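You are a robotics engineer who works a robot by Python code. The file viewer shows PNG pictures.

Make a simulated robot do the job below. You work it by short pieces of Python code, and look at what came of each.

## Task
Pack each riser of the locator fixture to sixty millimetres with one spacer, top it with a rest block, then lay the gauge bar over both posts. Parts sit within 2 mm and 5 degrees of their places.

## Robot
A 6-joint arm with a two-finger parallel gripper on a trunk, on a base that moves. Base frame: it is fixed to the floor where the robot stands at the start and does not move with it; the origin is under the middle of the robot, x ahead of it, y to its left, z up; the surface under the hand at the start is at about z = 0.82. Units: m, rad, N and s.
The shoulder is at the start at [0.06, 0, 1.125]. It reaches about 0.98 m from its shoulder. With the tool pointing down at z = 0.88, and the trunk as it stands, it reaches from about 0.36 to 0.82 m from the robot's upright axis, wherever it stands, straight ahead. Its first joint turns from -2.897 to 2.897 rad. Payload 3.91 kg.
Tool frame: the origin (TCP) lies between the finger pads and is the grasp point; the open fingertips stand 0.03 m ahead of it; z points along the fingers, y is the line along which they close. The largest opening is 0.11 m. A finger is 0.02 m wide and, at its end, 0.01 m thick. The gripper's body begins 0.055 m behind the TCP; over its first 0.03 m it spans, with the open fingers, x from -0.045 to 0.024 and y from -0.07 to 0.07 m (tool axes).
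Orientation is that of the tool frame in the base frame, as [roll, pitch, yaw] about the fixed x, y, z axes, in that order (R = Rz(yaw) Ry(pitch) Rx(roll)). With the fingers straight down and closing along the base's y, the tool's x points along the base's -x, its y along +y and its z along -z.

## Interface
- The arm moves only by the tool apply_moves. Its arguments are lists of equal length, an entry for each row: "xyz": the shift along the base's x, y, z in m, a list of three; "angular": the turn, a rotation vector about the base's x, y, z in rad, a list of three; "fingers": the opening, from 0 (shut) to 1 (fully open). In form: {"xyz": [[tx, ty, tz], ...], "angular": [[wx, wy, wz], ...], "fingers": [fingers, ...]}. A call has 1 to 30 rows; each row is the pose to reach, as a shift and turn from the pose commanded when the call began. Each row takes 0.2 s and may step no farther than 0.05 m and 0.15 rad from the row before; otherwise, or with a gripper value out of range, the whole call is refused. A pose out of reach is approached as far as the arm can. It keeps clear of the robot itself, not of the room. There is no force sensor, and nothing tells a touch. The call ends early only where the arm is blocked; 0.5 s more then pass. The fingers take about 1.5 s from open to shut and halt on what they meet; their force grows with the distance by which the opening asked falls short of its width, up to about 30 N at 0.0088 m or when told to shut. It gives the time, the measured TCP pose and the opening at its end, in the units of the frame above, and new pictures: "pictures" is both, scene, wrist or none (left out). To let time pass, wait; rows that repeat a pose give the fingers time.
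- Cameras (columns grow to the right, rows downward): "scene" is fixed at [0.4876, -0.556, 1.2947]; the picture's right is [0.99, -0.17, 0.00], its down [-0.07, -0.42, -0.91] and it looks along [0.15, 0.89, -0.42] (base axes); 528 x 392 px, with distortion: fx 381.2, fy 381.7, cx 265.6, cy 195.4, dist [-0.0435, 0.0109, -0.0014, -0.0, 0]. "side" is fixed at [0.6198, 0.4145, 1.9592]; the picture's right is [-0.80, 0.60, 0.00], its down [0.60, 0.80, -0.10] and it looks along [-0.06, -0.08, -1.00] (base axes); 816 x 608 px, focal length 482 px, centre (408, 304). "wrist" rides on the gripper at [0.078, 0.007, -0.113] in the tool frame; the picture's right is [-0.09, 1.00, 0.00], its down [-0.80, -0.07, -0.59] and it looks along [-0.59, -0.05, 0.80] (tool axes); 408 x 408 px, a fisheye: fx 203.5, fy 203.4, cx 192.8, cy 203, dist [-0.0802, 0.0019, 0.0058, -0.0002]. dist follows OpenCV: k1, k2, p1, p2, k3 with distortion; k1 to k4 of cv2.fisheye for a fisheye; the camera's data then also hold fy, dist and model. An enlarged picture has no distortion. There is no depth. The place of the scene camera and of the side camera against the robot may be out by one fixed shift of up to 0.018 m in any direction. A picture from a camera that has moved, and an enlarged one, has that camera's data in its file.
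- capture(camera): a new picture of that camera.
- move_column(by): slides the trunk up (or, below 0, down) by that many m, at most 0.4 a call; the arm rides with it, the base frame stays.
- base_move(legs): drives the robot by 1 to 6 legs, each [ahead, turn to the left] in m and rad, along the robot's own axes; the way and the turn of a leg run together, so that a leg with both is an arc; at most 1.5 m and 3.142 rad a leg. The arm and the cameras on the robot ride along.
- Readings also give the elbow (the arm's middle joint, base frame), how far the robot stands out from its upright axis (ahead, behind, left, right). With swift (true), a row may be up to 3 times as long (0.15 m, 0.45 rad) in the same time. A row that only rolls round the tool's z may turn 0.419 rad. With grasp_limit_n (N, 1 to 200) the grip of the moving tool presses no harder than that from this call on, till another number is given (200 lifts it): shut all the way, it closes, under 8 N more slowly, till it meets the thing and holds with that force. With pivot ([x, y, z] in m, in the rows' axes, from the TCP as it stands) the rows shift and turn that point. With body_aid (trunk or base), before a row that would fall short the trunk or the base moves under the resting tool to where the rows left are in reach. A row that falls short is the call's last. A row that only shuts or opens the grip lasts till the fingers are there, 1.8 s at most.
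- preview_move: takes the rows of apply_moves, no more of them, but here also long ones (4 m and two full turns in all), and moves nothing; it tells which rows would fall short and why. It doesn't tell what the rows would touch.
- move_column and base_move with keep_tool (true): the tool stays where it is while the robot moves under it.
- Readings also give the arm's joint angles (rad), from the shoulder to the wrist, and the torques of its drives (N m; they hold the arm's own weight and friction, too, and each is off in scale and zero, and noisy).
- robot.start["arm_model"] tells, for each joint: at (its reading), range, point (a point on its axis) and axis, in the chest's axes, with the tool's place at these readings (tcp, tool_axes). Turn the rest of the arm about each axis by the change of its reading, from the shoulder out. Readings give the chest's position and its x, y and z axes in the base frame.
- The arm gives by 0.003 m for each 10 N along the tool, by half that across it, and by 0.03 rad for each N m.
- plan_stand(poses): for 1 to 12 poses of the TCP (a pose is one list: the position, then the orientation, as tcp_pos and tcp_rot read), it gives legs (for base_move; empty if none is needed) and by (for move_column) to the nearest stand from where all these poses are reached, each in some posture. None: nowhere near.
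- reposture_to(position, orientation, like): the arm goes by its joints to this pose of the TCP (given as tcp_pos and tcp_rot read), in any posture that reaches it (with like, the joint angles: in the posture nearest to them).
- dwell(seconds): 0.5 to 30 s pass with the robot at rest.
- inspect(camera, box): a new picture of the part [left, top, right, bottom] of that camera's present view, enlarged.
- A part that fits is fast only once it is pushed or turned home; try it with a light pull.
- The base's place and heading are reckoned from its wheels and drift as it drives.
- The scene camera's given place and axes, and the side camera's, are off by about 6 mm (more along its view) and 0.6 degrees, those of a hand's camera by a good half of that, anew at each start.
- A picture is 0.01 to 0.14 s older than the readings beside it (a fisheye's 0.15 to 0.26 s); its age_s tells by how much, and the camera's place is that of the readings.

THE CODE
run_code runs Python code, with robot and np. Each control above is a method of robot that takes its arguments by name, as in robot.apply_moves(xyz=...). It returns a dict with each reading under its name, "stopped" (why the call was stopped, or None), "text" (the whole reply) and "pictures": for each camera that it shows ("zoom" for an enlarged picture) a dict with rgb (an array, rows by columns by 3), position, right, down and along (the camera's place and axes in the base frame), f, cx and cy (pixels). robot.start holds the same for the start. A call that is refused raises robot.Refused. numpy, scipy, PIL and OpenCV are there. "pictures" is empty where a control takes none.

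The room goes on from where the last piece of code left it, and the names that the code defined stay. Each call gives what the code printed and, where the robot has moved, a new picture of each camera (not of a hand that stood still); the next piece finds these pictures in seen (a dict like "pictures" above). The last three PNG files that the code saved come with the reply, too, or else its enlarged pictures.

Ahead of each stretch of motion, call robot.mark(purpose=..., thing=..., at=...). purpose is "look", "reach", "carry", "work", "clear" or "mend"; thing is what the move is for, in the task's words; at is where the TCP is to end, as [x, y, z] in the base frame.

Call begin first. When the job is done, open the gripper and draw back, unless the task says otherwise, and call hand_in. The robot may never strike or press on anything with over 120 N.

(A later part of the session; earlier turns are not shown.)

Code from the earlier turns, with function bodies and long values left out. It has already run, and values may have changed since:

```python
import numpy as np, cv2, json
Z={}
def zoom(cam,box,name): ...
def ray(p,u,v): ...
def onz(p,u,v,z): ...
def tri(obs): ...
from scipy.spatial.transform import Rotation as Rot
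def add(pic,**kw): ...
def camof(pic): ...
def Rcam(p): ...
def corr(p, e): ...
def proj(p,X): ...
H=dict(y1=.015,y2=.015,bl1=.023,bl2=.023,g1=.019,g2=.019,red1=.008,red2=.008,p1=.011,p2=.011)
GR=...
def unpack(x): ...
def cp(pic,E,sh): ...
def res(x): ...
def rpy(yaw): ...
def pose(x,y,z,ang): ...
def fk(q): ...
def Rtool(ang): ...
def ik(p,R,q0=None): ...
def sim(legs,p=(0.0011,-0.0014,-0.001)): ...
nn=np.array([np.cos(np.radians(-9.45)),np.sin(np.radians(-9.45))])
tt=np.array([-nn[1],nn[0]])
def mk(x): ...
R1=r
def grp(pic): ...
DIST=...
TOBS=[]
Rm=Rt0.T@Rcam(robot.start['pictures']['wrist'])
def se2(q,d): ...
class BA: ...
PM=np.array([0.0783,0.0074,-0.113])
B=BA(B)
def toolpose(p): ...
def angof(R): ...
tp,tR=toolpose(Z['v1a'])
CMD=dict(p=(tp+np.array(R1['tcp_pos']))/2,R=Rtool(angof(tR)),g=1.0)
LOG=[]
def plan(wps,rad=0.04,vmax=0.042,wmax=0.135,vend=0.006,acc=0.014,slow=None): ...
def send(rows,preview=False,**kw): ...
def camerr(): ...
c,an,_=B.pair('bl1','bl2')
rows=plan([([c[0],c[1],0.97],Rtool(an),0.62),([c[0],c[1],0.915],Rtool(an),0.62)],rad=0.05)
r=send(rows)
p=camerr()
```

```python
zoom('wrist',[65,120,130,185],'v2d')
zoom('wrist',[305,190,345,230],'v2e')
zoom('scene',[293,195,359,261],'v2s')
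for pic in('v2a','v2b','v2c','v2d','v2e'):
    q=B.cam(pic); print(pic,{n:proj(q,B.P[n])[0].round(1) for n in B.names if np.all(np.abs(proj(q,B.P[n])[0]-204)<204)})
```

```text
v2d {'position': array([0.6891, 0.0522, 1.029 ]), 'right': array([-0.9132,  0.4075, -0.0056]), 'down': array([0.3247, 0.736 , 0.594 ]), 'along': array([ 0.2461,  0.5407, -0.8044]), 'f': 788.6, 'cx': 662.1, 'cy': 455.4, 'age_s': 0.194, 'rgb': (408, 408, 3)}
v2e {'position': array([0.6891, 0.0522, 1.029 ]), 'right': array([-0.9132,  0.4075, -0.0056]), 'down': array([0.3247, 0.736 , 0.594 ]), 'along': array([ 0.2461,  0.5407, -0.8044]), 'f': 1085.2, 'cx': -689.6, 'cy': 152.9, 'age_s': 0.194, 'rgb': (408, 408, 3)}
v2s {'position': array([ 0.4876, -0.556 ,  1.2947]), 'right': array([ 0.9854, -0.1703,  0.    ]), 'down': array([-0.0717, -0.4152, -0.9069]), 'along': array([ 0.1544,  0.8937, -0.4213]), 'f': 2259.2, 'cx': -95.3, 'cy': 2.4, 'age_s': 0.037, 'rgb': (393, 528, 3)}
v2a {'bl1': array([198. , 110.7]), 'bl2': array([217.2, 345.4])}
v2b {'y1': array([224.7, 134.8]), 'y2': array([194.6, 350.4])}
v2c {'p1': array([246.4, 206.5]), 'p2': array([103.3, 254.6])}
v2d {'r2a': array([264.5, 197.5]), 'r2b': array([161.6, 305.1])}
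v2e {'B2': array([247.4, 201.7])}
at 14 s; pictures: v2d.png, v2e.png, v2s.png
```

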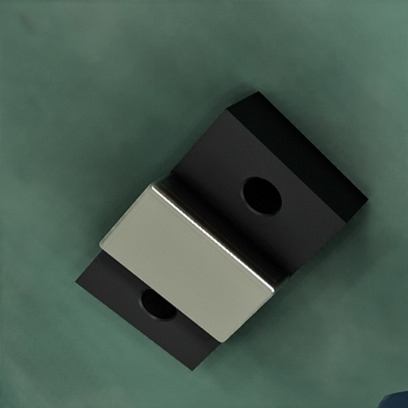

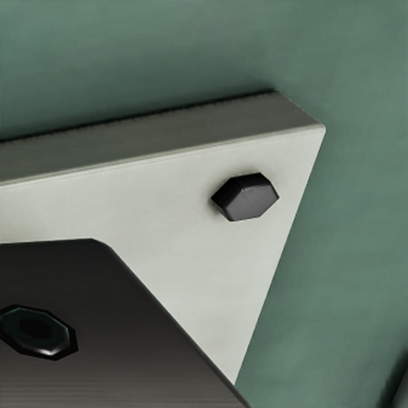

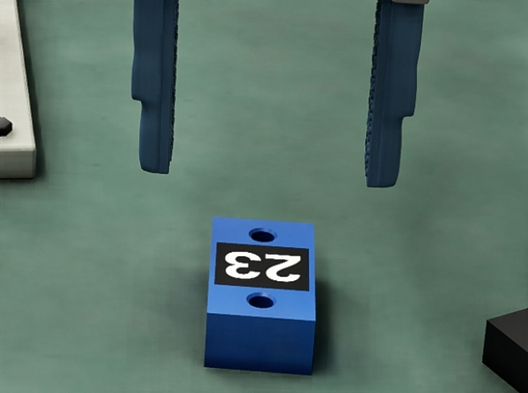

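```python
add('v2a',bl1=(195.5,110.5),bl2=(215.5,346.5))
add('v2b',y1=(223,130.5),y2=(193,347.5))
add('v2c',p1=(248,205),p2=(104.5,253.5))
add('v2d',r2a=(261.5,196))
add('v2e',B2=(251.5,198))
B=BA(B); B.report()
def now():
    """best estimate of the true tool pose from the hand camera's data and the last reading"""
    p=robot.capture(camera='wrist')['pictures']['wrist']; tp,tR=toolpose(p)
    return tp,tR
c,an,_=B.pair('bl1','bl2')
tp,tR=now(); ep=(tp+np.array(r['tcp_pos']))/2-CMD['p']; eR=tR@CMD['R'].T
print(ep,Rot.from_matrix(eR).as_rotvec())
tgt=np.array([c[0],c[1],0.859])-ep; Rg=Rot.from_rotvec(-0.6*Rot.from_matrix(eR).as_rotvec()).as_matrix()@Rtool(an)
rows=plan([(tgt,Rg,0.52)],vmax=0.025)
rows=np.vstack([rows,rows[-1],rows[-1]]); rows[-1,6]=0.2
r=send(rows); p=camerr()
zoom('wrist',[150,135,245,230],'v3a')
zoom('scene',[293,205,359,271],'v3s')
```

```text
cost 25.892332416311493 wrist [ 0.     -0.0025 -0.001  -0.0022  0.0012  0.0009] sd [0.0014 0.0015 0.0018 0.0004 0.0004 0.0008] drift [-0.0119  0.0116 -0.0003] z0 0.8202 0.0008
   [ 0.3565 -0.0112  1.338 ] [-0.0002  0.0003 -0.0001  0.      0.     -0.0001]
   [0.4927 0.4104 1.3381] [ 0.0001 -0.0005 -0.0009 -0.0001  0.0001 -0.0001]
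   [0.6891 0.0522 1.029 ] [ 0.0001 -0.0002  0.001  -0.     -0.0001  0.0002]
y1 [0.6877 0.0117 0.8352] 51.69 0.0459 [0.0007 0.0006 0.0008]
bl1 [0.723  0.1259 0.8432] 70.94 0.0461 [0.0006 0.0005 0.0008]
g1 [0.8504 0.6046 0.8393] 0.7 0.046 [0.001  0.0007 0.0008]
red1 [0.7357 0.7523 0.8282] 82.93 0.046 [0.0012 0.0007 0.0008]
p1 [0.504  0.1587 0.8313] -3.45 0.0459 [0.0006 0.0007 0.0008]
r1a [ 0.5685 -0.0898  0.8383] 14.88 0.046 [0.0009 0.0007 0.0008]
r2a [0.8299 0.0758 0.8383] 14.57 0.0461 [0.0006 0.0006 0.0008]
r3a [0.8822 0.7016 0.8383] -22.79 0.046 [0.0012 0.0007 0.0009]
a_n [0.6239 0.3571 0.9091] -9.69 0.0461 [0.0006 0.0005 0.0008]
b_n [0.6418 0.4654 0.9092] -9.73 0.0459 [0.0007 0.0005 0.0008]
c_n [0.6598 0.5737 0.9092] -9.58 0.0459 [0.0009 0.0005 0.0009]
P1 [0.642  0.4655 0.9521] 80.48 0.3599 [0.0005 0.0005 0.0008]
bar1 [0.5212 0.5707 0.8359] 82.5 0.36 [0.0007 0.0007 0.0009]
[-0.0008 -0.0027  0.0007] [-0.0025 -0.0041  0.0013]
rows 6 stopped None t 16.0 cmd [0.7238 0.1286 0.8583] err [-0.0002  0.0004  0.0018] rot err [-0.0013 -0.0019 -0.0008] gap 0.0376 trunk [-0.55, 0.06] 
  tq [0.33, -30.3, -1.01, -6.38, -0.26, -0.19, 0.05] q [0.414, 0.977, 0.0, 1.443, -0.003, 0.721, -1.817]
cam-derived err [-0.0003  0.0016  0.0018] [-0.0024  0.001   0.0011]
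v3a {'position': array([0.6913, 0.0587, 0.9733]), 'right': array([-0.9128,  0.4086,  0.002 ]), 'down': array([0.3302, 0.7347, 0.5927]), 'along': array([ 0.2406,  0.5416, -0.8055]), 'f': 811.7, 'cx': 182.6, 'cy': 294.7, 'age_s': 0.198, 'rgb': (408, 408, 3)}
v3s {'position': array([ 0.4876, -0.556 ,  1.2947]), 'right': array([ 0.9854, -0.1703,  0.    ]), 'down': array([-0.0717, -0.4152, -0.9069]), 'along': array([ 0.1544,  0.8937, -0.4213]), 'f': 2256.4, 'cx': -95.1, 'cy': -56.7, 'age_s': 0.042, 'rgb': (393, 528, 3)}
at 16 s; pictures: scene, wrist, side, v3a.png, v3s.png
```

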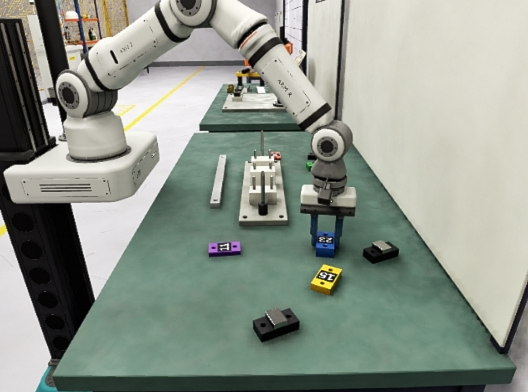

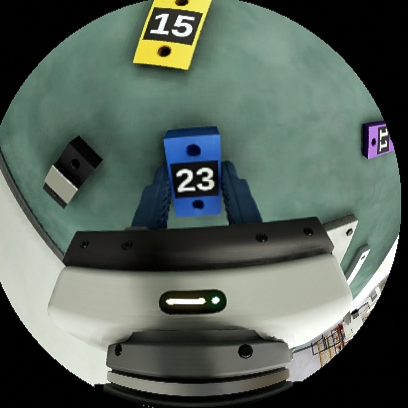

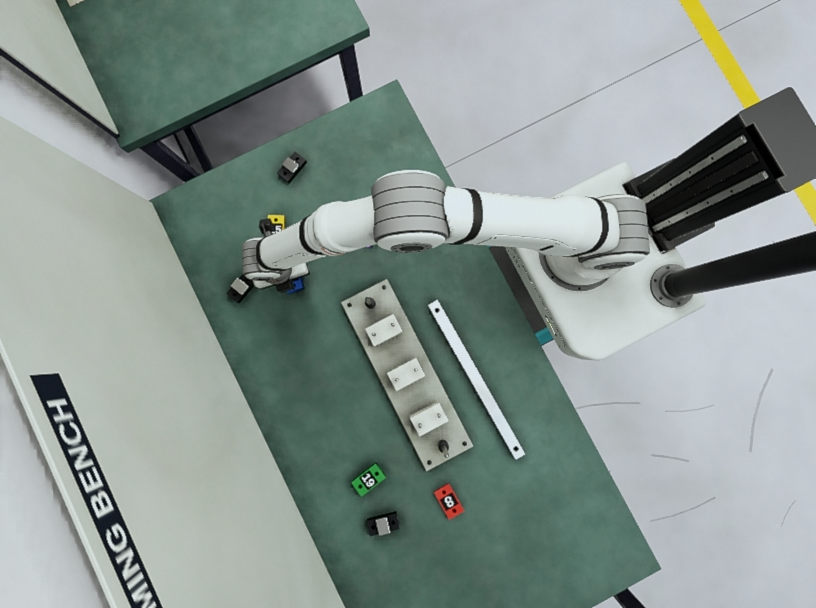

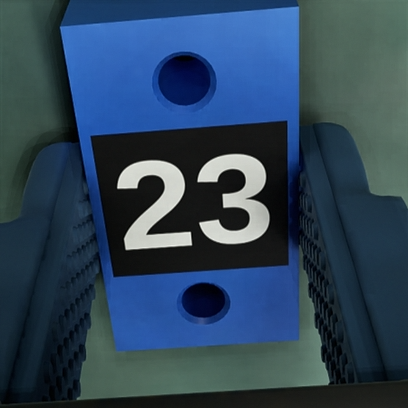

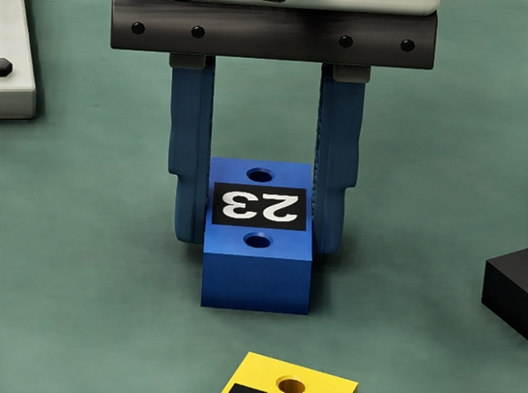

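```python
def wcam(pic): return corr(Z[pic],B.E['wrist'])
def inhand(pic,uv1,uv2,ztop):
    q=wcam(pic); tp,tR=toolpose(Z[pic])
    h=[onz(q,*uv,ztop) for uv in(uv1,uv2)]; ht=[tR.T@(x-tp) for x in h]
    d=ht[1]-ht[0]; print('holes world',h,'len',np.linalg.norm(d),'\n tool',ht,'mid',(ht[0]+ht[1])/2,'yaw',np.degrees(np.arctan2(d[1],-d[0])))
    return np.array(ht)
HT=inhand('v3a',(184,82),(203.5,303),B.z0+.023)
def boxd(X,c,h): return np.linalg.norm(np.maximum(np.abs(X-c)-h,0),axis=-1)
STACK={'a':.052,'b':.067,'c':.060}
def obstacles():
    pts=[]
    for n in('P1','P2'): pts+=[np.r_[B.P[n][:2],z,.005] for z in np.arange(B.P[n][2],.83,-.005)]
    for k in 'abc':
        for n in(k+'_n',k+'_f'): pts+=[np.r_[B.P[n][:2],z,.004] for z in np.arange(B.P[n][2],.87,-.005)]
        c,an,_=B.pair(k+'_n',k+'_f')
        for a in np.linspace(-.036,.036,9):
            for b in np.linspace(-.022,.022,5): pts.append(np.r_[c[:2]+a*nn+b*tt,B.z0+STACK[k],0])
    return np.array(pts)
def clearance(rows,held=None):
    O=obstacles(); out=[]
    full=np.vstack([np.r_[CMD['p'],0,0,0,CMD['g']],rows])
    for i in range(len(rows)):
        m=9
        for t in(.25,.5,.75,1):
            w=full[i]*(1-t)+full[i+1]*t; R=Rot.from_rotvec(w[3:6]).as_matrix()@CMD['R']; X=(O[:,:3]-w[:3])@R
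            g=max(w[6]*.055,0 if held is None else held[1][1])
            bx=[([0,s*(g+.006),.015],[.011,.006,.015]) for s in(1,-1)]+[([0,s*(g+.009),-.03],[.012,.009,.03]) for s in(1,-1)]+[([-.01,0,-.11],[.04,.08,.055]),([.075,0,-.13],[.03,.03,.03])]
            if held is not None: bx.append(held)
            m=min(m,min((boxd(X,np.array(c),np.array(h))-O[:,3]).min() for c,h in bx))
        out.append(m)
    return np.round(np.array(out)*1000).astype(int)
def placepose(HT,a,b,ztop):
    """tool pose that puts in-hand holes HT (top face) over points a (hole 0), b (hole 1) with the top face at ztop, tool upright"""
    c,an,_=B.pair(a,b); d=HT[1]-HT[0]; R=Rtool(an); dw=R@d
    R=Rtool(an+an-np.degrees(np.arctan2(dw[1],dw[0])))
    return np.r_[c[:2],ztop]-R@HT.mean(0),R
ph,Rh=placepose(HT,'a_n','a_f',B.P['a_n'][2]+.005+.023); print(ph,angof(Rh))
p0=CMD['p']; 
rows=plan([(p0+[0,0,.07],CMD['R'],.2),(np.r_[p0[:2]*.55+ph[:2]*.45,1.025],Rtool(25),.2),(np.r_[ph[:2],1.025],Rh,.2),(ph,Rh,.2)],rad=[.04,.06,.04],slow=(.012,.008))
held=(HT.mean(0)+[0,0,.0115],[.035,.02,.0115])
cl=clearance(rows,held); print(cl,send(rows,preview=True))
if cl[:-4].min()>10:
    robot.mark(purpose='carry',thing='spacer 23',at=[ph[0],ph[1],0.912])
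    r=send(rows); p=camerr()
    zoom('wrist',[150,110,245,225],'v4a')
    zoom('scene',[232,150,298,216],'v4s')
```

```text
holes world [array([0.715 , 0.1064, 0.8432]), array([0.7302, 0.15  , 0.8432])] len 0.04626475768335891 
 tool [array([0.0253, 0.0002, 0.0169]), array([-0.021 ,  0.    ,  0.0168])] mid [0.0021 0.0001 0.0169] yaw -0.2076214603239288
[0.6259 0.3567 0.954 ] -9.485355273059175
[96 96 91 89 89 93 79 64 47 31 28 28 31 33 17  8  1] every row is in reach
rows 17 stopped None t 19.8 cmd [0.6259 0.3567 0.954 ] err [-0.001  -0.0002  0.0002] rot err [-0.0077  0.0003 -0.001 ] gap 0.0376 trunk [-0.55, 0.06] 
  tq [0.23, -21.81, -0.74, -6.89, -0.1, -0.1, 0.08] q [0.096, 0.489, 0.0, 2.129, -0.012, 0.524, -0.087]
cam-derived err [-0.0017  0.0008  0.0009] [-0.005   0.0015  0.001 ]
v4a {'position': array([0.5484, 0.3781, 1.0679]), 'right': array([ 0.2504,  0.9681, -0.006 ]), 'down': array([ 0.7795, -0.1979,  0.5943]), 'along': array([ 0.5742, -0.1535, -0.8042]), 'f': 647.0, 'cx': 186.0, 'cy': 335.4, 'age_s': 0.207, 'rgb': (408, 408, 3)}
v4s {'position': array([ 0.4876, -0.556 ,  1.2947]), 'right': array([ 0.9854, -0.1703,  0.    ]), 'down': array([-0.0717, -0.4152, -0.9069]), 'along': array([ 0.1544,  0.8937, -0.4213]), 'f': 2270.7, 'cx': 267.7, 'cy': 270.3, 'age_s': 0.05, 'rgb': (393, 528, 3)}
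at 20 s; pictures: scene, wrist, side, v4a.png, v4s.png
```

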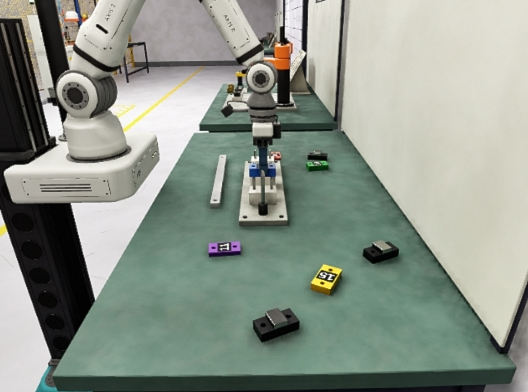

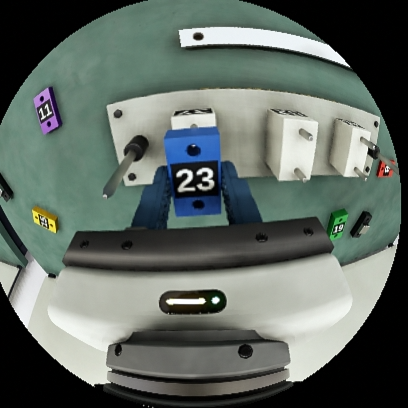

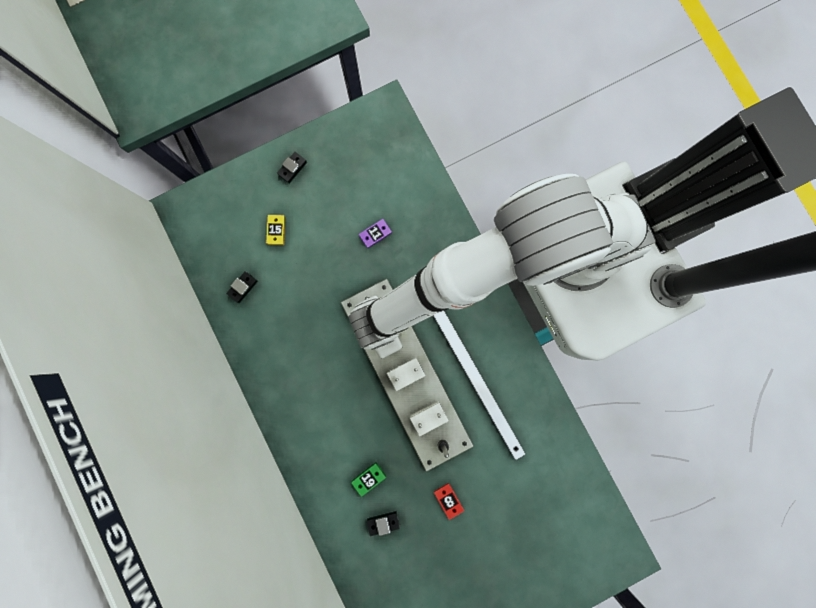

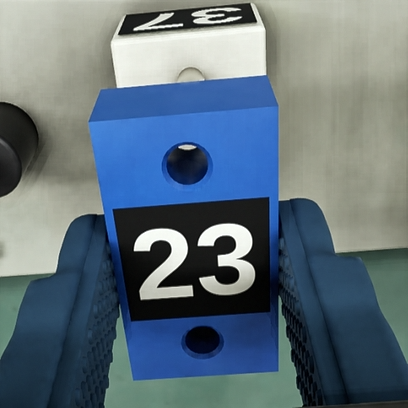

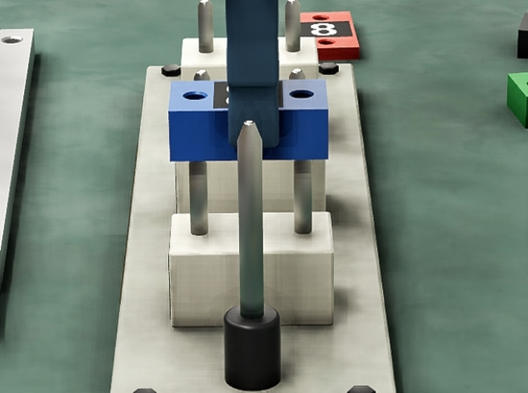

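```python
zoom('wrist',[95,100,160,205],'v4b')
zoom('wrist',[280,120,340,185],'v4c')
zoom('wrist',[175,15,220,60],'v4d')
for pic in('v4b','v4c','v4d'):
    q=B.cam(pic); print(pic,{n:proj(q,B.P[n])[0].round(1) for n in B.names if np.all(np.abs(proj(q,B.P[n])[0]-204)<204)})
```

```text
v4b {'position': array([0.5484, 0.3781, 1.0679]), 'right': array([ 0.2504,  0.9681, -0.006 ]), 'down': array([ 0.7795, -0.1979,  0.5943]), 'along': array([ 0.5742, -0.1535, -0.8042]), 'f': 620.6, 'cx': 444.9, 'cy': 401.2, 'age_s': 0.207, 'rgb': (408, 408, 3)}
v4c {'position': array([0.5484, 0.3781, 1.0679]), 'right': array([ 0.2504,  0.9681, -0.006 ]), 'down': array([ 0.7795, -0.1979,  0.5943]), 'along': array([ 0.5742, -0.1535, -0.8042]), 'f': 689.5, 'cx': -321.8, 'cy': 442.9, 'age_s': 0.207, 'rgb': (408, 408, 3)}
v4d {'position': array([0.5484, 0.3781, 1.0679]), 'right': array([ 0.2504,  0.9681, -0.006 ]), 'down': array([ 0.7795, -0.1979,  0.5943]), 'along': array([ 0.5742, -0.1535, -0.8042]), 'f': 611.2, 'cx': 179.5, 'cy': 959.2, 'age_s': 0.207, 'rgb': (408, 408, 3)}
v4b {'B1': array([248.3, 324.6]), 'B2': array([173.8,  89.8]), 'P1': array([149.7, 390.2])}
v4c {'b_f': array([112.4, 360.8]), 'b_n': array([172. , 180.3])}
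v4d {'bar1': array([199.9, 241.1])}
at 20 s; pictures: v4b.png, v4c.png, v4d.png
```

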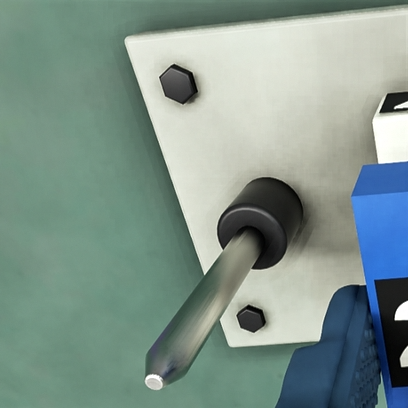

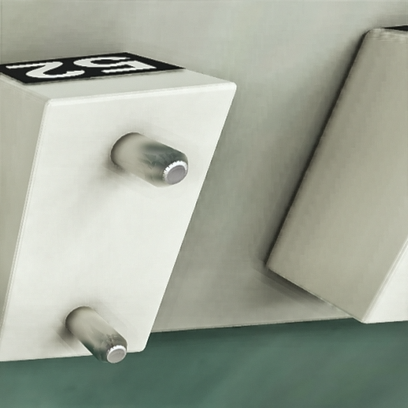

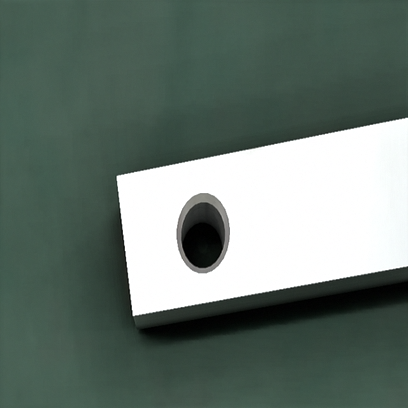

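```python
add('v4b',B2=(176.5,83.5),B1=(250.5,319),P1=(154,382))
add('v4c',b_n=(175.5,173),b_f=(116,354.5))
add('v4d',bar1=(203.5,233))
B=BA(B); B.report()
for nm,(a,b) in dict(a_n=((187,163.5),(194.5,94.5)),a_f=((202.5,341.5),(301.5,94))).items():
    X,e=tri([(B.cam('v4a'),*a),(B.cam('v4s'),*b)]); print(nm,X,e,'minus pin',X-B.P[nm])
q=B.cam('v4a'); 
for nm,uv in dict(a_n=(187,163.5),a_f=(202.5,341.5)).items(): print(onz(q,*uv,q['position'][2]-(0.9733-0.8432)*1-0.0006*0)-B.P[nm])
print(proj(B.cam('v4s'),[B.P['P1']]))
```

```text
cost 31.314382250761888 wrist [-0.     -0.0025 -0.0022 -0.0022  0.0012  0.0013] sd [0.0013 0.0015 0.0017 0.0004 0.0004 0.0007] drift [-0.0123  0.0117 -0.0002] z0 0.8194 0.0008
   [ 0.3565 -0.0112  1.338 ] [-0.      0.0004  0.0001  0.      0.     -0.    ]
   [0.4927 0.4104 1.3381] [ 0.0012 -0.0001 -0.0007  0.0001 -0.0002 -0.0002]
   [0.5484 0.3781 1.0679] [-0.0018 -0.0007 -0.0008 -0.0003  0.0006 -0.0002]
   [0.6891 0.0522 1.029 ] [ 0.0002  0.0001  0.0011  0.0001 -0.0002  0.0005]
y1 [0.6877 0.012  0.8344] 51.75 0.0459 [0.0007 0.0005 0.0008]
bl1 [0.7229 0.1263 0.8424] 71.0 0.0461 [0.0005 0.0004 0.0008]
g1 [0.8499 0.6053 0.8384] 0.75 0.046 [0.0008 0.0006 0.0008]
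red1 [0.735  0.7529 0.8274] 82.99 0.046 [0.001  0.0006 0.0008]
p1 [0.5037 0.1589 0.8305] -3.39 0.0459 [0.0005 0.0006 0.0008]
r1a [ 0.5686 -0.0897  0.8374] 14.94 0.0461 [0.0009 0.0007 0.0008]
r2a [0.83   0.0763 0.8375] 14.72 0.0461 [0.0006 0.0005 0.0008]
r3a [0.8815 0.7023 0.8375] -22.73 0.046 [0.001  0.0006 0.0008]
a_n [0.6235 0.3576 0.9083] -9.64 0.0461 [0.0005 0.0005 0.0008]
b_n [0.6414 0.4659 0.9084] -9.53 0.0459 [0.0006 0.0004 0.0008]
c_n [0.6593 0.5742 0.9084] -9.54 0.0459 [0.0007 0.0005 0.0008]
P1 [0.6416 0.4661 0.9512] 80.54 0.36 [0.0004 0.0004 0.0008]
bar1 [0.5206 0.571  0.835 ] 82.56 0.36 [0.0005 0.0006 0.0008]
a_n [0.6    0.3611 0.9373] [np.float64(2.948989669710246e-05), np.float64(2.948989669704743e-05)] minus pin [-0.0008 -0.0004  0.029 ]
a_f [0.6459 0.3532 0.9373] [np.float64(0.00038658115484913595), np.float64(0.00038658115484893694)] minus pin [-0.0003 -0.0005  0.029 ]
[-0.0011 -0.0003  0.0297]
[-0.0004 -0.0004  0.0297]
[[249.3022 121.6258]]
at 20 s; pictures: none, as the robot has not moved
```

```python
def lower(dxy,dzs,dR=None):
    rows=[]
    for i,dz in enumerate(dzs):
        f=min(1,(i+1)/1.5)
        rows.append(np.r_[CMD['p']+[dxy[0]*f,dxy[1]*f,-dz],(np.zeros(3) if dR is None else np.array(dR))*f,CMD['g']])
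    return np.array(rows)
r=send(lower((.0006,.0004),[.002,.005,.009,.014,.021,.029,.036,.041,.0435])); p=camerr()
zoom('scene',[232,150,298,216],'v5s')
zoom('wrist',[150,110,245,225],'v5a')
```

```text
rows 9 stopped None t 21.8 cmd [0.6265 0.3571 0.9105] err [-0.0006 -0.0012  0.0026] rot err [-0.006  -0.002   0.0009] gap 0.038 trunk [-0.55, 0.06] 
  tq [0.78, -20.13, -0.84, -4.62, -0.01, 0.27, 0.02] q [0.096, 0.581, 0.0, 2.135, -0.01, 0.424, -0.089]
cam-derived err [-0.0013 -0.0001  0.0019] [-0.0044 -0.0014  0.0017]
v5s {'position': array([ 0.4876, -0.556 ,  1.2947]), 'right': array([ 0.9854, -0.1703,  0.    ]), 'down': array([-0.0717, -0.4152, -0.9069]), 'along': array([ 0.1544,  0.8937, -0.4213]), 'f': 2270.7, 'cx': 267.7, 'cy': 270.3, 'age_s': 0.021, 'rgb': (393, 528, 3)}
v5a {'position': array([0.549 , 0.3775, 1.0252]), 'right': array([ 0.2498,  0.9683, -0.0047]), 'down': array([ 0.778 , -0.1978,  0.5965]), 'along': array([ 0.5766, -0.1526, -0.8026]), 'f': 647.0, 'cx': 186.0, 'cy': 335.4, 'age_s': 0.211, 'rgb': (408, 408, 3)}
at 22 s; pictures: scene, wrist, side, v5s.png, v5a.png
```

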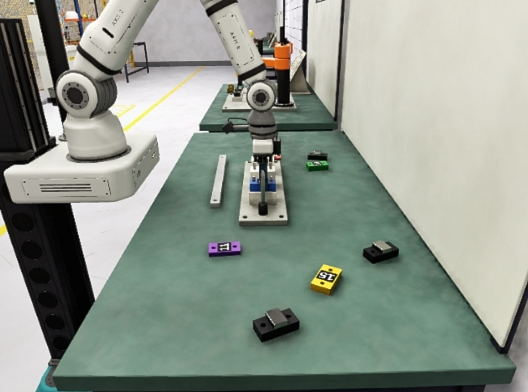

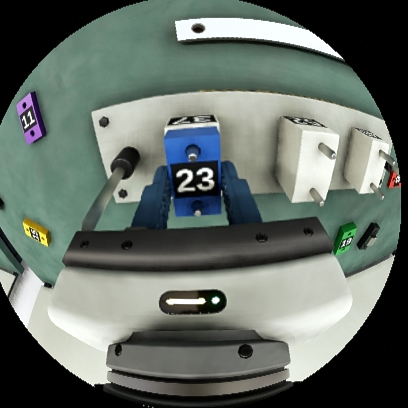

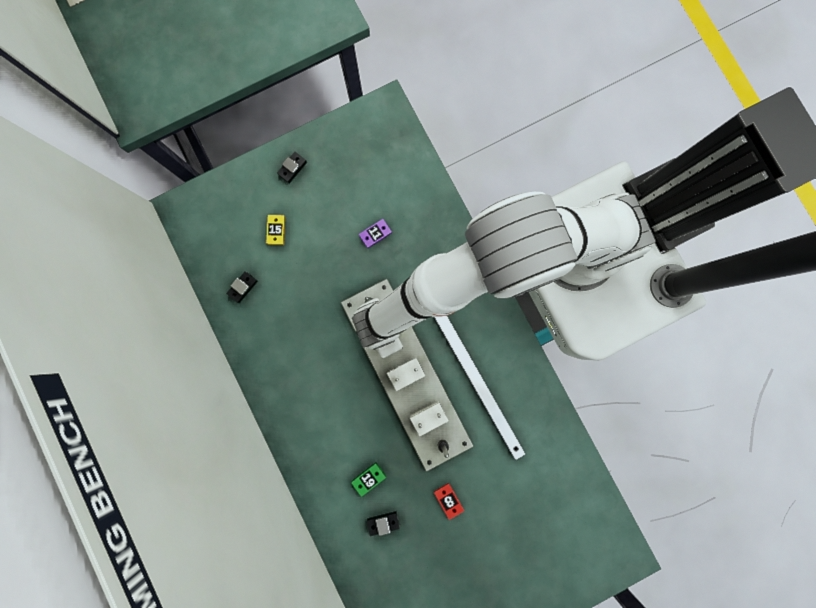

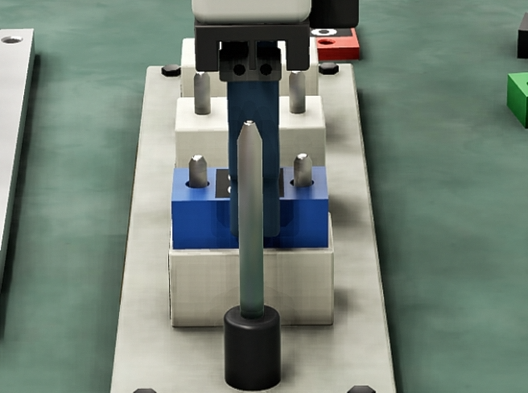

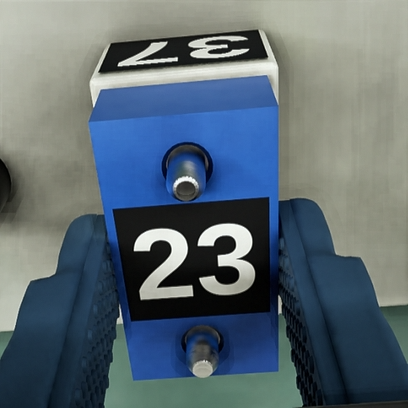

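```python
def release(g=0.52,zup=None):
    rows=np.array([np.r_[CMD['p'],0,0,0,g]])
    return rows
def fetch(a,b,zg,thing,mid=None,g=0.56,gclose=0.2,flip=False,zsafe=1.015,hover=None):
    """let go, rise, go over to the part, come down and grip"""
    c,an,_=B.pair(a,b); an=an+(180 if flip else 0); p0=CMD['p'].copy(); R0=CMD['R']; g0=CMD['g']
    CMD['g']=0.52
    wps=[(np.r_[p0[:2],zsafe],R0,0.52)]
    a0=angof(R0)
    if mid is not None: wps.append((np.r_[p0[:2]*(1-mid)+c[:2]*mid,zsafe],Rtool(a0+(an-a0)*mid),g))
    wps+=[(np.r_[c[:2],0.945],Rtool(an),g),(np.r_[c[:2],zg if hover is None else hover],Rtool(an),g)]
    rows=plan(wps,rad=[.035,.06,.05] if mid is not None else [.035,.05],slow=(.008,.008))
    CMD['g']=g0
    rows=np.vstack([np.r_[p0,0,0,0,.52],rows])
    if hover is None:
        rows=np.vstack([rows,rows[-1]]); rows[-1,6]=gclose
    return rows,np.r_[c[:2],zg]
def split_send(rows,k,mark2):
    """first k rows under the present mark, the rest under mark2"""
    p0=CMD['p'].copy(); R0=CMD['R'].copy()
    send(rows[:k]); rest=rows[k:].copy()
    for w in rest: w[3:6]=Rot.from_matrix(Rot.from_rotvec(w[3:6]).as_matrix()@R0@CMD['R'].T).as_rotvec()
    robot.mark(**mark2); return send(rest)
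STACK['a']=.075
rows,at=fetch('y1','y2',0.8535,'spacer 15',mid=0.4)
cl=clearance(rows); print(len(rows),cl,send(rows,preview=True)); print(rows[:,:3])
```

```text
18 [  0   7   8  19  20  29  31  31  54  88 119 136 160 181 188 188 188 188] every row is in reach
[[0.6265 0.3571 0.9105]
 [0.6265 0.3571 0.923 ]
 [0.6265 0.3571 0.9488]
 [0.6266 0.3567 0.9869]
 [0.6311 0.3315 1.0143]
 [0.6382 0.2913 1.015 ]
 [0.6453 0.2512 1.014 ]
 [0.6524 0.2113 1.0088]
 [0.6593 0.1723 0.9991]
 [0.6661 0.1341 0.9863]
 [0.6729 0.0959 0.9734]
 [0.6796 0.0578 0.9605]
 [0.6855 0.0249 0.9381]
 [0.6877 0.0122 0.902 ]
 [0.6877 0.012  0.875 ]
 [0.6877 0.012  0.8612]
 [0.6877 0.012  0.8535]
 [0.6877 0.012  0.8535]]
at 22 s; pictures: scene, wrist, side
```

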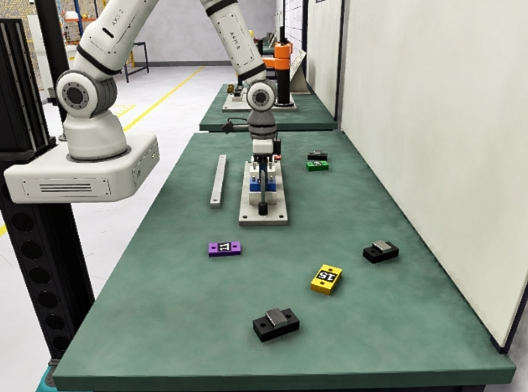

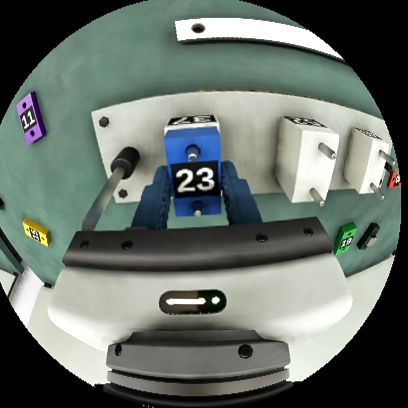

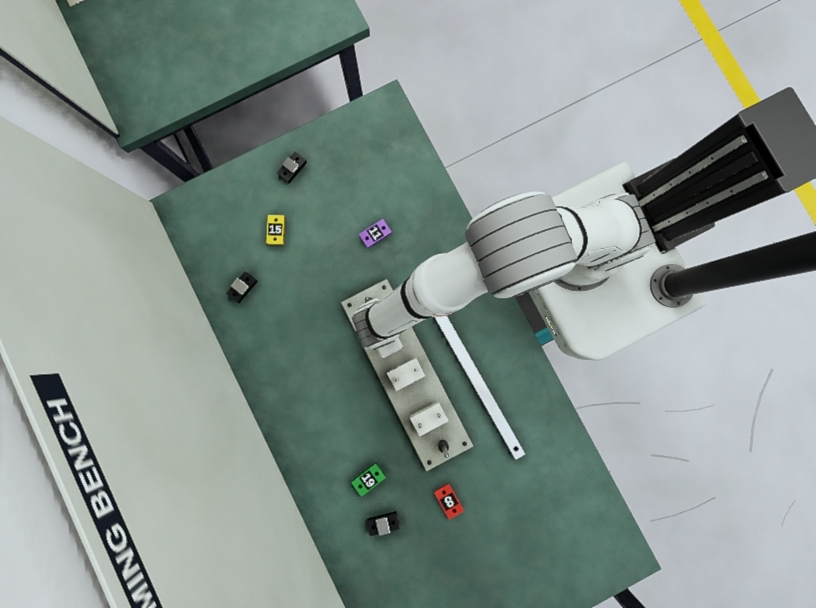

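```python
robot.mark(purpose='clear',thing='spacer 23',at=CMD['p'].tolist())
r=split_send(rows,1,dict(purpose='reach',thing='spacer 15',at=at.tolist())); p=camerr()
zoom('wrist',[150,125,245,220],'v6a')
zoom('scene',[293,235,359,301],'v6s')
zoom('scene',[232,150,298,216],'v6t')
```

```text
rows 1 stopped None t 22.6 cmd [0.6265 0.3571 0.9105] err [-0.0001  0.0005 -0.0007] rot err [-0.0034  0.0077  0.001 ] gap 0.0569 trunk [-0.55, 0.06] 
  tq [0.4, -20.66, -0.79, -5.44, -0.09, -0.01, 0.09] q [0.094, 0.588, 0.0, 2.129, -0.01, 0.431, -0.087]
rows 17 stopped None t 27.1 cmd [0.6877 0.012  0.8535] err [ 0.0009 -0.0007 -0.001 ] rot err [-0.0016 -0.002   0.0023] gap 0.0377 trunk [-0.55, 0.06] 
  tq [0.19, -31.6, -0.98, -6.95, -0.14, -0.07, 0.09] q [0.592, 1.08, 0.0, 1.23, 0.002, 0.826, -1.663]
cam-derived err [-0.0008  0.0006 -0.0002] [-0.0009 -0.0022 -0.0005]
v6a {'position': array([ 0.6324, -0.0442,  0.9662]), 'right': array([-0.7272,  0.6865, -0.0031]), 'down': array([0.5503, 0.5856, 0.5952]), 'along': array([ 0.4103,  0.4311, -0.8036]), 'f': 797.9, 'cx': 182.7, 'cy': 337.5, 'age_s': 0.19, 'rgb': (408, 408, 3)}
v6s {'position': array([ 0.4876, -0.556 ,  1.2947]), 'right': array([ 0.9854, -0.1703,  0.    ]), 'down': array([-0.0717, -0.4152, -0.9069]), 'along': array([ 0.1544,  0.8937, -0.4213]), 'f': 2247.9, 'cx': -94.3, 'cy': -233.6, 'age_s': 0.033, 'rgb': (393, 528, 3)}
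v6t {'position': array([ 0.4876, -0.556 ,  1.2947]), 'right': array([ 0.9854, -0.1703,  0.    ]), 'down': array([-0.0717, -0.4152, -0.9069]), 'along': array([ 0.1544,  0.8937, -0.4213]), 'f': 2270.7, 'cx': 267.7, 'cy': 270.3, 'age_s': 0.033, 'rgb': (393, 528, 3)}
at 27 s; pictures: scene, wrist, side, v6a.png, v6s.png, v6t.png
```

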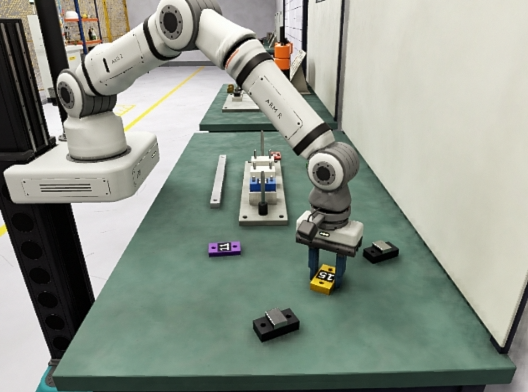

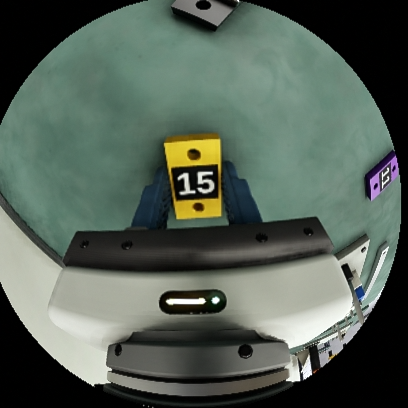

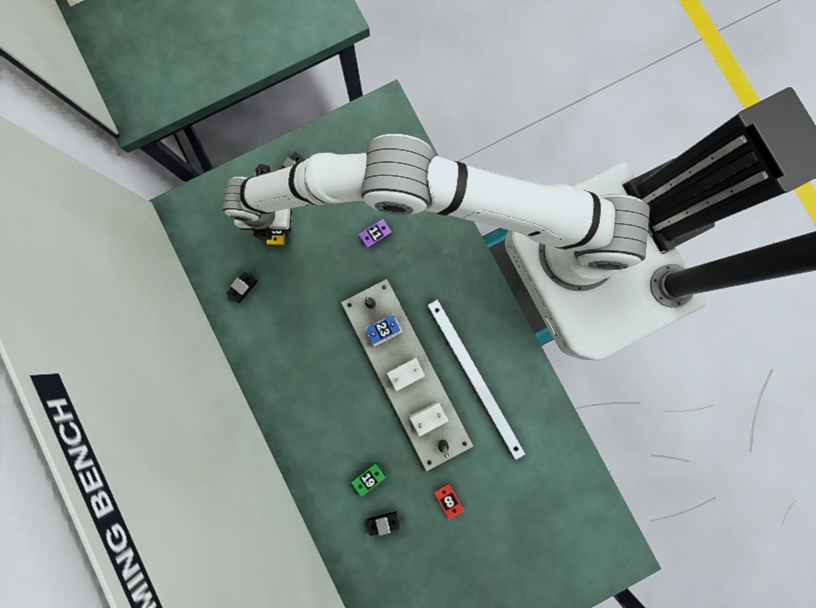

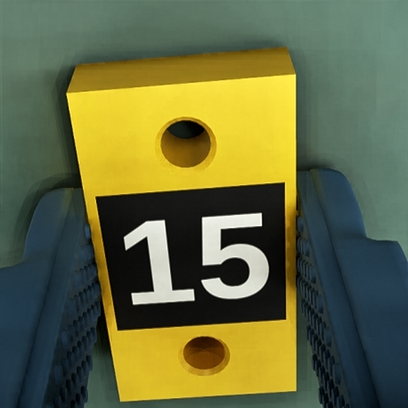

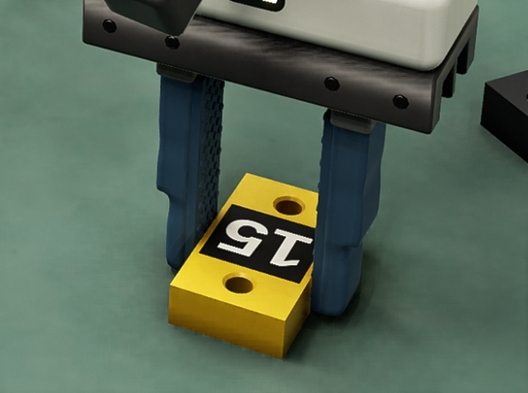

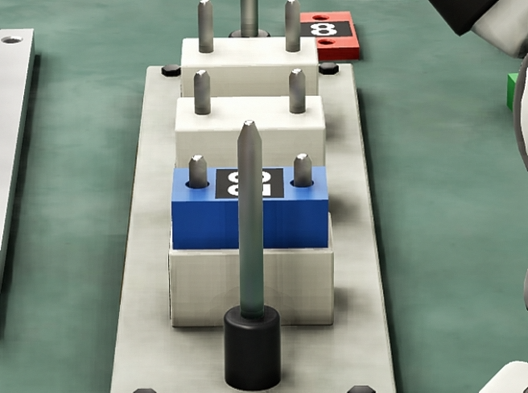

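```python
HT=inhand('v6a',(186.5,144.5),(204,356),B.z0+.015)
def carry(HT,k,th,thing,zs=1.0,mid=0.45,zend=None,run=True,minc=10,gapz=.005):
    ph,Rh=placepose(HT,k+'_n',k+'_f',B.P[k+'_n'][2]+gapz+th); p0=CMD['p'].copy(); g=CMD['g']; a0=angof(CMD['R']); a1=angof(Rh)
    rows=plan([(p0+[0,0,.06],CMD['R'],g),(np.r_[p0[:2]*(1-mid)+ph[:2]*mid,zs],Rtool(a0+(a1-a0)*mid*1.1),g),(np.r_[ph[:2],zs],Rh,g),(ph,Rh,g)],rad=[.04,.06,.04],slow=(.010,.008))
    held=(HT.mean(0)+[0,0,th/2],[.035,.02,th/2])
    cl=clearance(rows,held); print(ph,a1,cl)
    if run and cl[:-4].min()>minc:
        robot.mark(purpose='carry',thing=thing,at=[ph[0],ph[1],zend])
        r=send(rows); camerr(); return r
    return rows
r=carry(HT,'c',.015,'spacer 15',zend=.913)
zoom('wrist',[150,110,245,225],'v7a')
zoom('scene',[232,125,298,191],'v7s')
```

```text
holes world [array([ 0.6735, -0.0041,  0.8344]), array([0.7027, 0.0324, 0.8344])] len 0.046699112524730996 
 tool [array([0.0214, 0.0003, 0.0188]), array([-0.0253, -0.    ,  0.0189])] mid [-0.0019  0.0001  0.0189] yaw -0.413694200298603
[0.6574 0.5744 0.9472] -9.127117978897049 [188 185 162 130 105  89  73  44  21  23  33  54  54  54  55  43  21   9
   1]
rows 19 stopped None t 31.3 cmd [0.6574 0.5744 0.9472] err [ 0.0014 -0.001  -0.0006] rot err [0.0019 0.0017 0.0017] gap 0.0377 trunk [-0.55, 0.06] 
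  tq [0.64, -22.61, -1.26, -6.57, -0.02, -0.11, -0.01] q [-0.386, 0.55, 0.0, 2.04, 0.003, 0.553, 0.375]
cam-derived err [ 0.0009 -0.0001 -0.0016] [ 0.0025 -0.0007 -0.0004]
v7a {'position': array([0.5821, 0.5937, 1.0586]), 'right': array([0.2457, 0.9694, 0.0018]), 'down': array([ 0.7791, -0.1986,  0.5945]), 'along': array([ 0.5767, -0.1446, -0.8041]), 'f': 647.0, 'cx': 186.0, 'cy': 335.4, 'age_s': 0.215, 'rgb': (408, 408, 3)}
v7s {'position': array([ 0.4876, -0.556 ,  1.2947]), 'right': array([ 0.9854, -0.1703,  0.    ]), 'down': array([-0.0717, -0.4152, -0.9069]), 'along': array([ 0.1544,  0.8937, -0.4213]), 'f': 2267.8, 'cx': 267.4, 'cy': 418.6, 'age_s': 0.025, 'rgb': (393, 528, 3)}
at 31 s; pictures: scene, wrist, side, v7a.png, v7s.png
```

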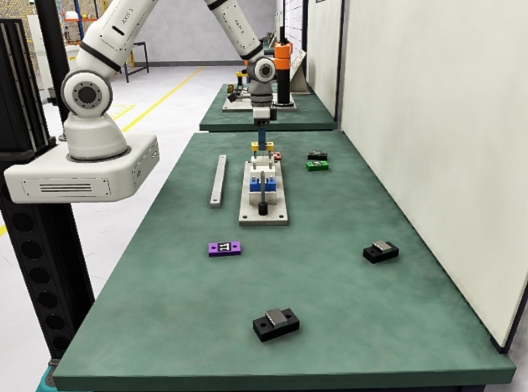

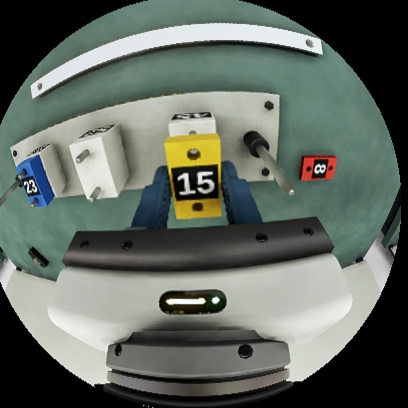

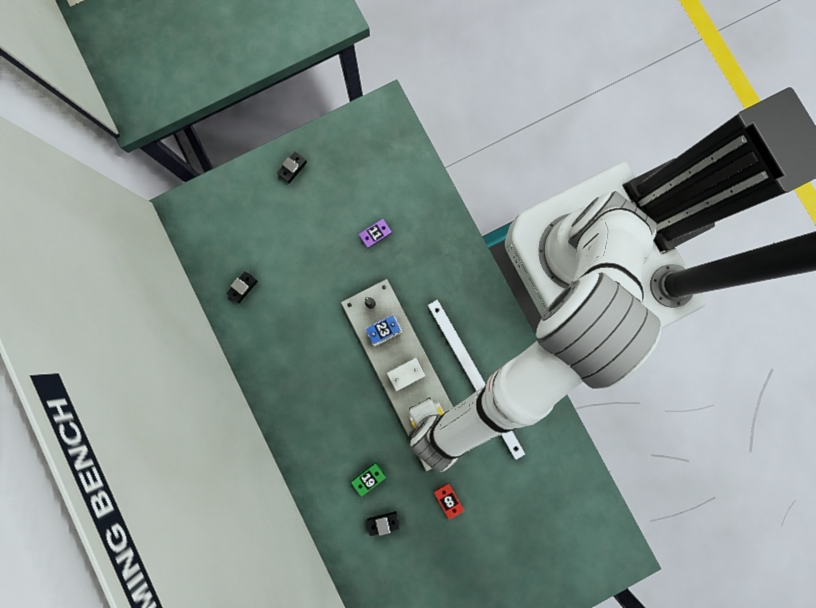

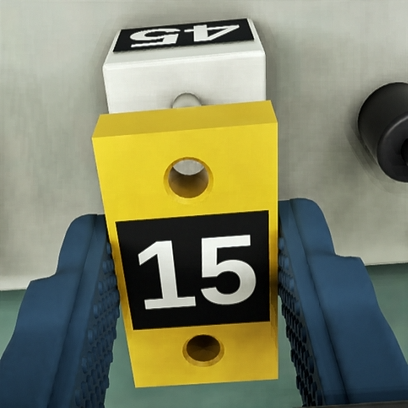

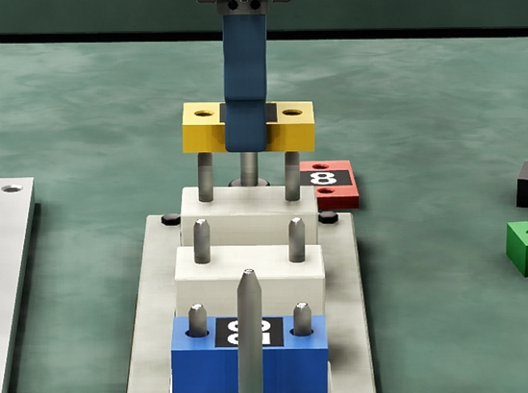

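```python
zoom('wrist',[240,95,305,200],'v7b')
zoom('wrist',[65,140,125,205],'v7c')
zoom('wrist',[295,145,343,193],'v7d')
def pred(*pics):
    for pic in pics:
        q=B.cam(pic); print(pic,{n:proj(q,B.P[n])[0].round(1).tolist() for n in B.names if np.all(np.abs(proj(q,B.P[n])[0]-204)<204)})
pred('v7b','v7c','v7d')
```

```text
v7b {'position': array([0.5821, 0.5937, 1.0586]), 'right': array([0.2457, 0.9694, 0.0018]), 'down': array([ 0.7791, -0.1986,  0.5945]), 'along': array([ 0.5767, -0.1446, -0.8041]), 'f': 577.6, 'cx': -81.3, 'cy': 416.7, 'age_s': 0.215, 'rgb': (408, 408, 3)}
v7c {'position': array([0.5821, 0.5937, 1.0586]), 'right': array([0.2457, 0.9694, 0.0018]), 'down': array([ 0.7791, -0.1986,  0.5945]), 'along': array([ 0.5767, -0.1446, -0.8041]), 'f': 898.0, 'cx': 721.3, 'cy': 376.2, 'age_s': 0.215, 'rgb': (408, 408, 3)}
v7d {'position': array([0.5821, 0.5937, 1.0586]), 'right': array([0.2457, 0.9694, 0.0018]), 'down': array([ 0.7791, -0.1986,  0.5945]), 'along': array([ 0.5767, -0.1446, -0.8041]), 'f': 872.2, 'cx': -491.8, 'cy': 401.7, 'age_s': 0.215, 'rgb': (408, 408, 3)}
v7b {'B3': [144.9, 327.5], 'B4': [185.2, 85.6], 'P2': [243.7, 392.3], 'red1': [313.4, 305.0]}
v7c {'b_f': [214.3, 372.4], 'b_n': [106.3, 163.5]}
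v7d {'red1': [104.2, 233.1], 'red2': [273.7, 214.6]}
at 31 s; pictures: v7b.png, v7c.png, v7d.png
```

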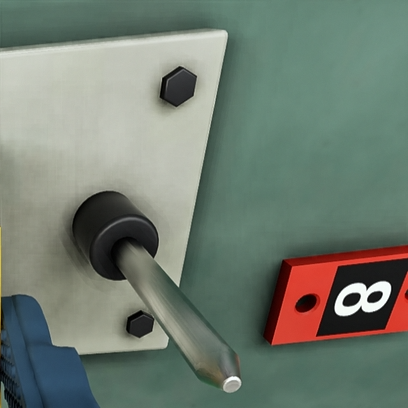

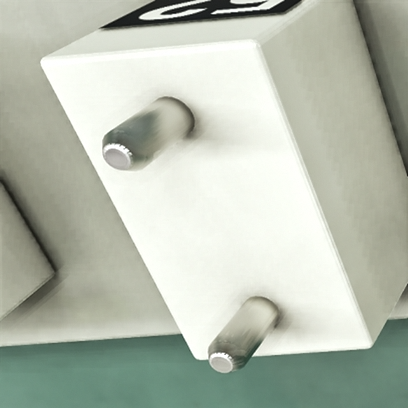

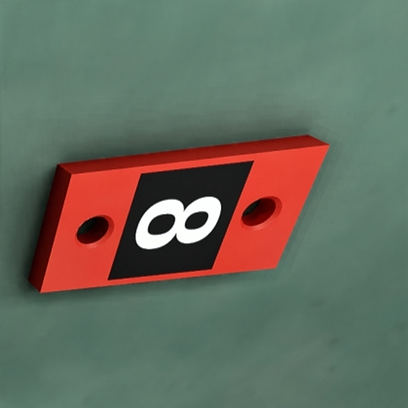

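```python
add('v7b',B4=(179,86),B3=(140,324.5),P2=(232,384))
add('v7c',b_n=(117,157),b_f=(221,362))
add('v7d',red1=(95,229.5),red2=(261.5,212.5))
import inspect as _i
_old=BA.res
def _res(s,x):
    s.set(x); r=[]; Pp=s.P
    for pic in s.pics:
        ns,uv=s.by[pic]; r+=list((proj(s.cam(pic),[Pp[n] for n in ns])-uv).ravel()/0.8)
    for c in('side','scene'): r+=list(s.E[c][:3]/0.007)+list(s.E[c][3:]/[.004,.004,.008])
    r+=list(s.E['wrist'][:3]/0.004)+list(s.E['wrist'][3:]/[.002,.002,.004])+list(s.sh/0.009)+list(s.d/0.03)
    for g in s.G.values(): r+=list(g[:3]/0.0017)+list(g[3:]/0.0009)
    for n,h in H.items(): r.append((Pp[n][2]-s.z0-h)/0.0002)
    for g in GR:
        for n in g[1:]: r.append((Pp[n][2]-Pp[g[0]][2])/0.0002)
    for a,b,L in DIST: r.append((np.linalg.norm(Pp[a]-Pp[b])-L)/0.0002)
    for pic,X,u,v,sg in TOBS: r+=list((proj(s.toolcam(pic),X)[0]-[u,v])/sg)
    return np.array(r)
BA.res=_res
B=BA(B); B.report()
def truetool(pic):
    q=B.cam(pic); t=B.toolcam(pic); Rc=np.array([q['right'],q['down'],q['along']]).T; Rtc=np.array([t['right'],t['down'],t['along']]).T
    R=Rc@Rtc.T; return q['position']-R@t['position'],R
def offs(wp,sp,k,n_uv,f_uv):
    o=[]
    for nm,(a,b) in {k+'_n':n_uv,k+'_f':f_uv}.items():
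        X,e=tri([(B.cam(wp),*a),(B.cam(sp),*b)]); print(nm,X,np.round(e,4),'minus pin',X-B.P[nm]); o.append(X-B.P[nm])
    tp,tR=truetool(wp); print('true tool - cmd',tp-CMD['p'],Rot.from_matrix(tR@CMD['R'].T).as_rotvec())
    return np.mean(o,0)
o=offs('v7a','v7s','c',((188.5,179.5),(203.5,113)),((203,350.5),(293,112.5)))
```

```text
cost 37.11329385623216 wrist [ 0.0001 -0.0031 -0.0023 -0.002   0.0012  0.0008] sd [0.0014 0.0015 0.0017 0.0004 0.0004 0.0008] drift [-0.0122  0.0115 -0.0005] z0 0.8189 0.0009
   [ 0.3565 -0.0112  1.338 ] [ 0.0002  0.0005  0.0001  0.     -0.0002  0.0003]
   [0.4927 0.4104 1.3381] [ 0.0006 -0.0004 -0.0005  0.0001 -0.0008  0.0004]
   [0.5484 0.3781 1.0679] [-0.0013 -0.0004 -0.0007 -0.0006  0.0004  0.0006]
   [0.5821 0.5937 1.0586] [-0.0001 -0.0003 -0.0009  0.0005  0.0016 -0.0024]
   [0.6891 0.0522 1.029 ] [ 0.0005  0.0003  0.0015  0.0001 -0.0008  0.0011]
y1 [0.6874 0.0115 0.8339] 51.73 0.0459 [0.0009 0.0007 0.0009]
bl1 [0.7227 0.1258 0.8419] 70.98 0.0461 [0.0008 0.0006 0.0009]
g1 [0.8499 0.6049 0.8379] 0.73 0.046 [0.0009 0.0007 0.0009]
red1 [0.735  0.7526 0.8269] 82.75 0.046 [0.001  0.0007 0.0009]
p1 [0.5034 0.1586 0.8299] -3.42 0.0459 [0.0008 0.0007 0.0009]
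r1a [ 0.5682 -0.0902  0.837 ] 14.92 0.0461 [0.0011 0.0008 0.0009]
r2a [0.8298 0.0758 0.837 ] 14.66 0.0461 [0.0009 0.0007 0.0009]
r3a [0.8815 0.7019 0.837 ] -22.75 0.046 [0.001  0.0008 0.0009]
a_n [0.6234 0.3574 0.9077] -9.68 0.0461 [0.0006 0.0006 0.0009]
b_n [0.6414 0.4658 0.9077] -9.59 0.0459 [0.0007 0.0006 0.0009]
c_n [0.6592 0.574  0.9078] -9.57 0.046 [0.0008 0.0006 0.0009]
P1 [0.6414 0.4658 0.9507] 80.54 0.36 [0.0006 0.0006 0.0009]
bar1 [0.5205 0.5708 0.8344] 82.52 0.36 [0.0007 0.0007 0.001 ]
c_n [0.6372 0.5782 0.9274] [0.0008 0.0008] minus pin [0.0006 0.0003 0.0197]
c_f [0.6835 0.5704 0.9275] [0.0011 0.0011] minus pin [0.0016 0.0002 0.0198]
true tool - cmd [0.0009 0.0003 0.0013] [ 0.0018 -0.0006  0.0002]
at 31 s; pictures: none, as the robot has not moved
```

```python
r=send(lower((-.0005,-.0001),[.002,.005,.009,.015,.022,.028,.032,.0340])); p=camerr()
zoom('scene',[232,125,298,191],'v8s')
zoom('wrist',[150,110,245,225],'v8a')
```

```text
rows 8 stopped None t 33.2 cmd [0.6569 0.5743 0.9132] err [ 0.0011 -0.0007 -0.0001] rot err [ 0.0014 -0.0012 -0.0003] gap 0.0377 trunk [-0.55, 0.06] 
  tq [-0.4, -21.99, -0.98, -4.68, 0.06, 0.34, -0.02] q [-0.387, 0.614, 0.0, 2.046, 0.002, 0.48, 0.377]
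cam-derived err [-0.      0.0006  0.0015] [ 0.0044 -0.0021 -0.0021]
v8s {'position': array([ 0.4876, -0.556 ,  1.2947]), 'right': array([ 0.9854, -0.1703,  0.    ]), 'down': array([-0.0717, -0.4152, -0.9069]), 'along': array([ 0.1544,  0.8937, -0.4213]), 'f': 2267.8, 'cx': 267.4, 'cy': 418.6, 'age_s': 0.03, 'rgb': (393, 528, 3)}
v8a {'position': array([0.5805, 0.5943, 1.0276]), 'right': array([0.2473, 0.9689, 0.004 ]), 'down': array([ 0.778 , -0.2011,  0.5952]), 'along': array([ 0.5776, -0.1441, -0.8035]), 'f': 647.0, 'cx': 186.0, 'cy': 335.4, 'age_s': 0.219, 'rgb': (408, 408, 3)}
at 33 s; pictures: scene, wrist, side, v8s.png, v8a.png
```

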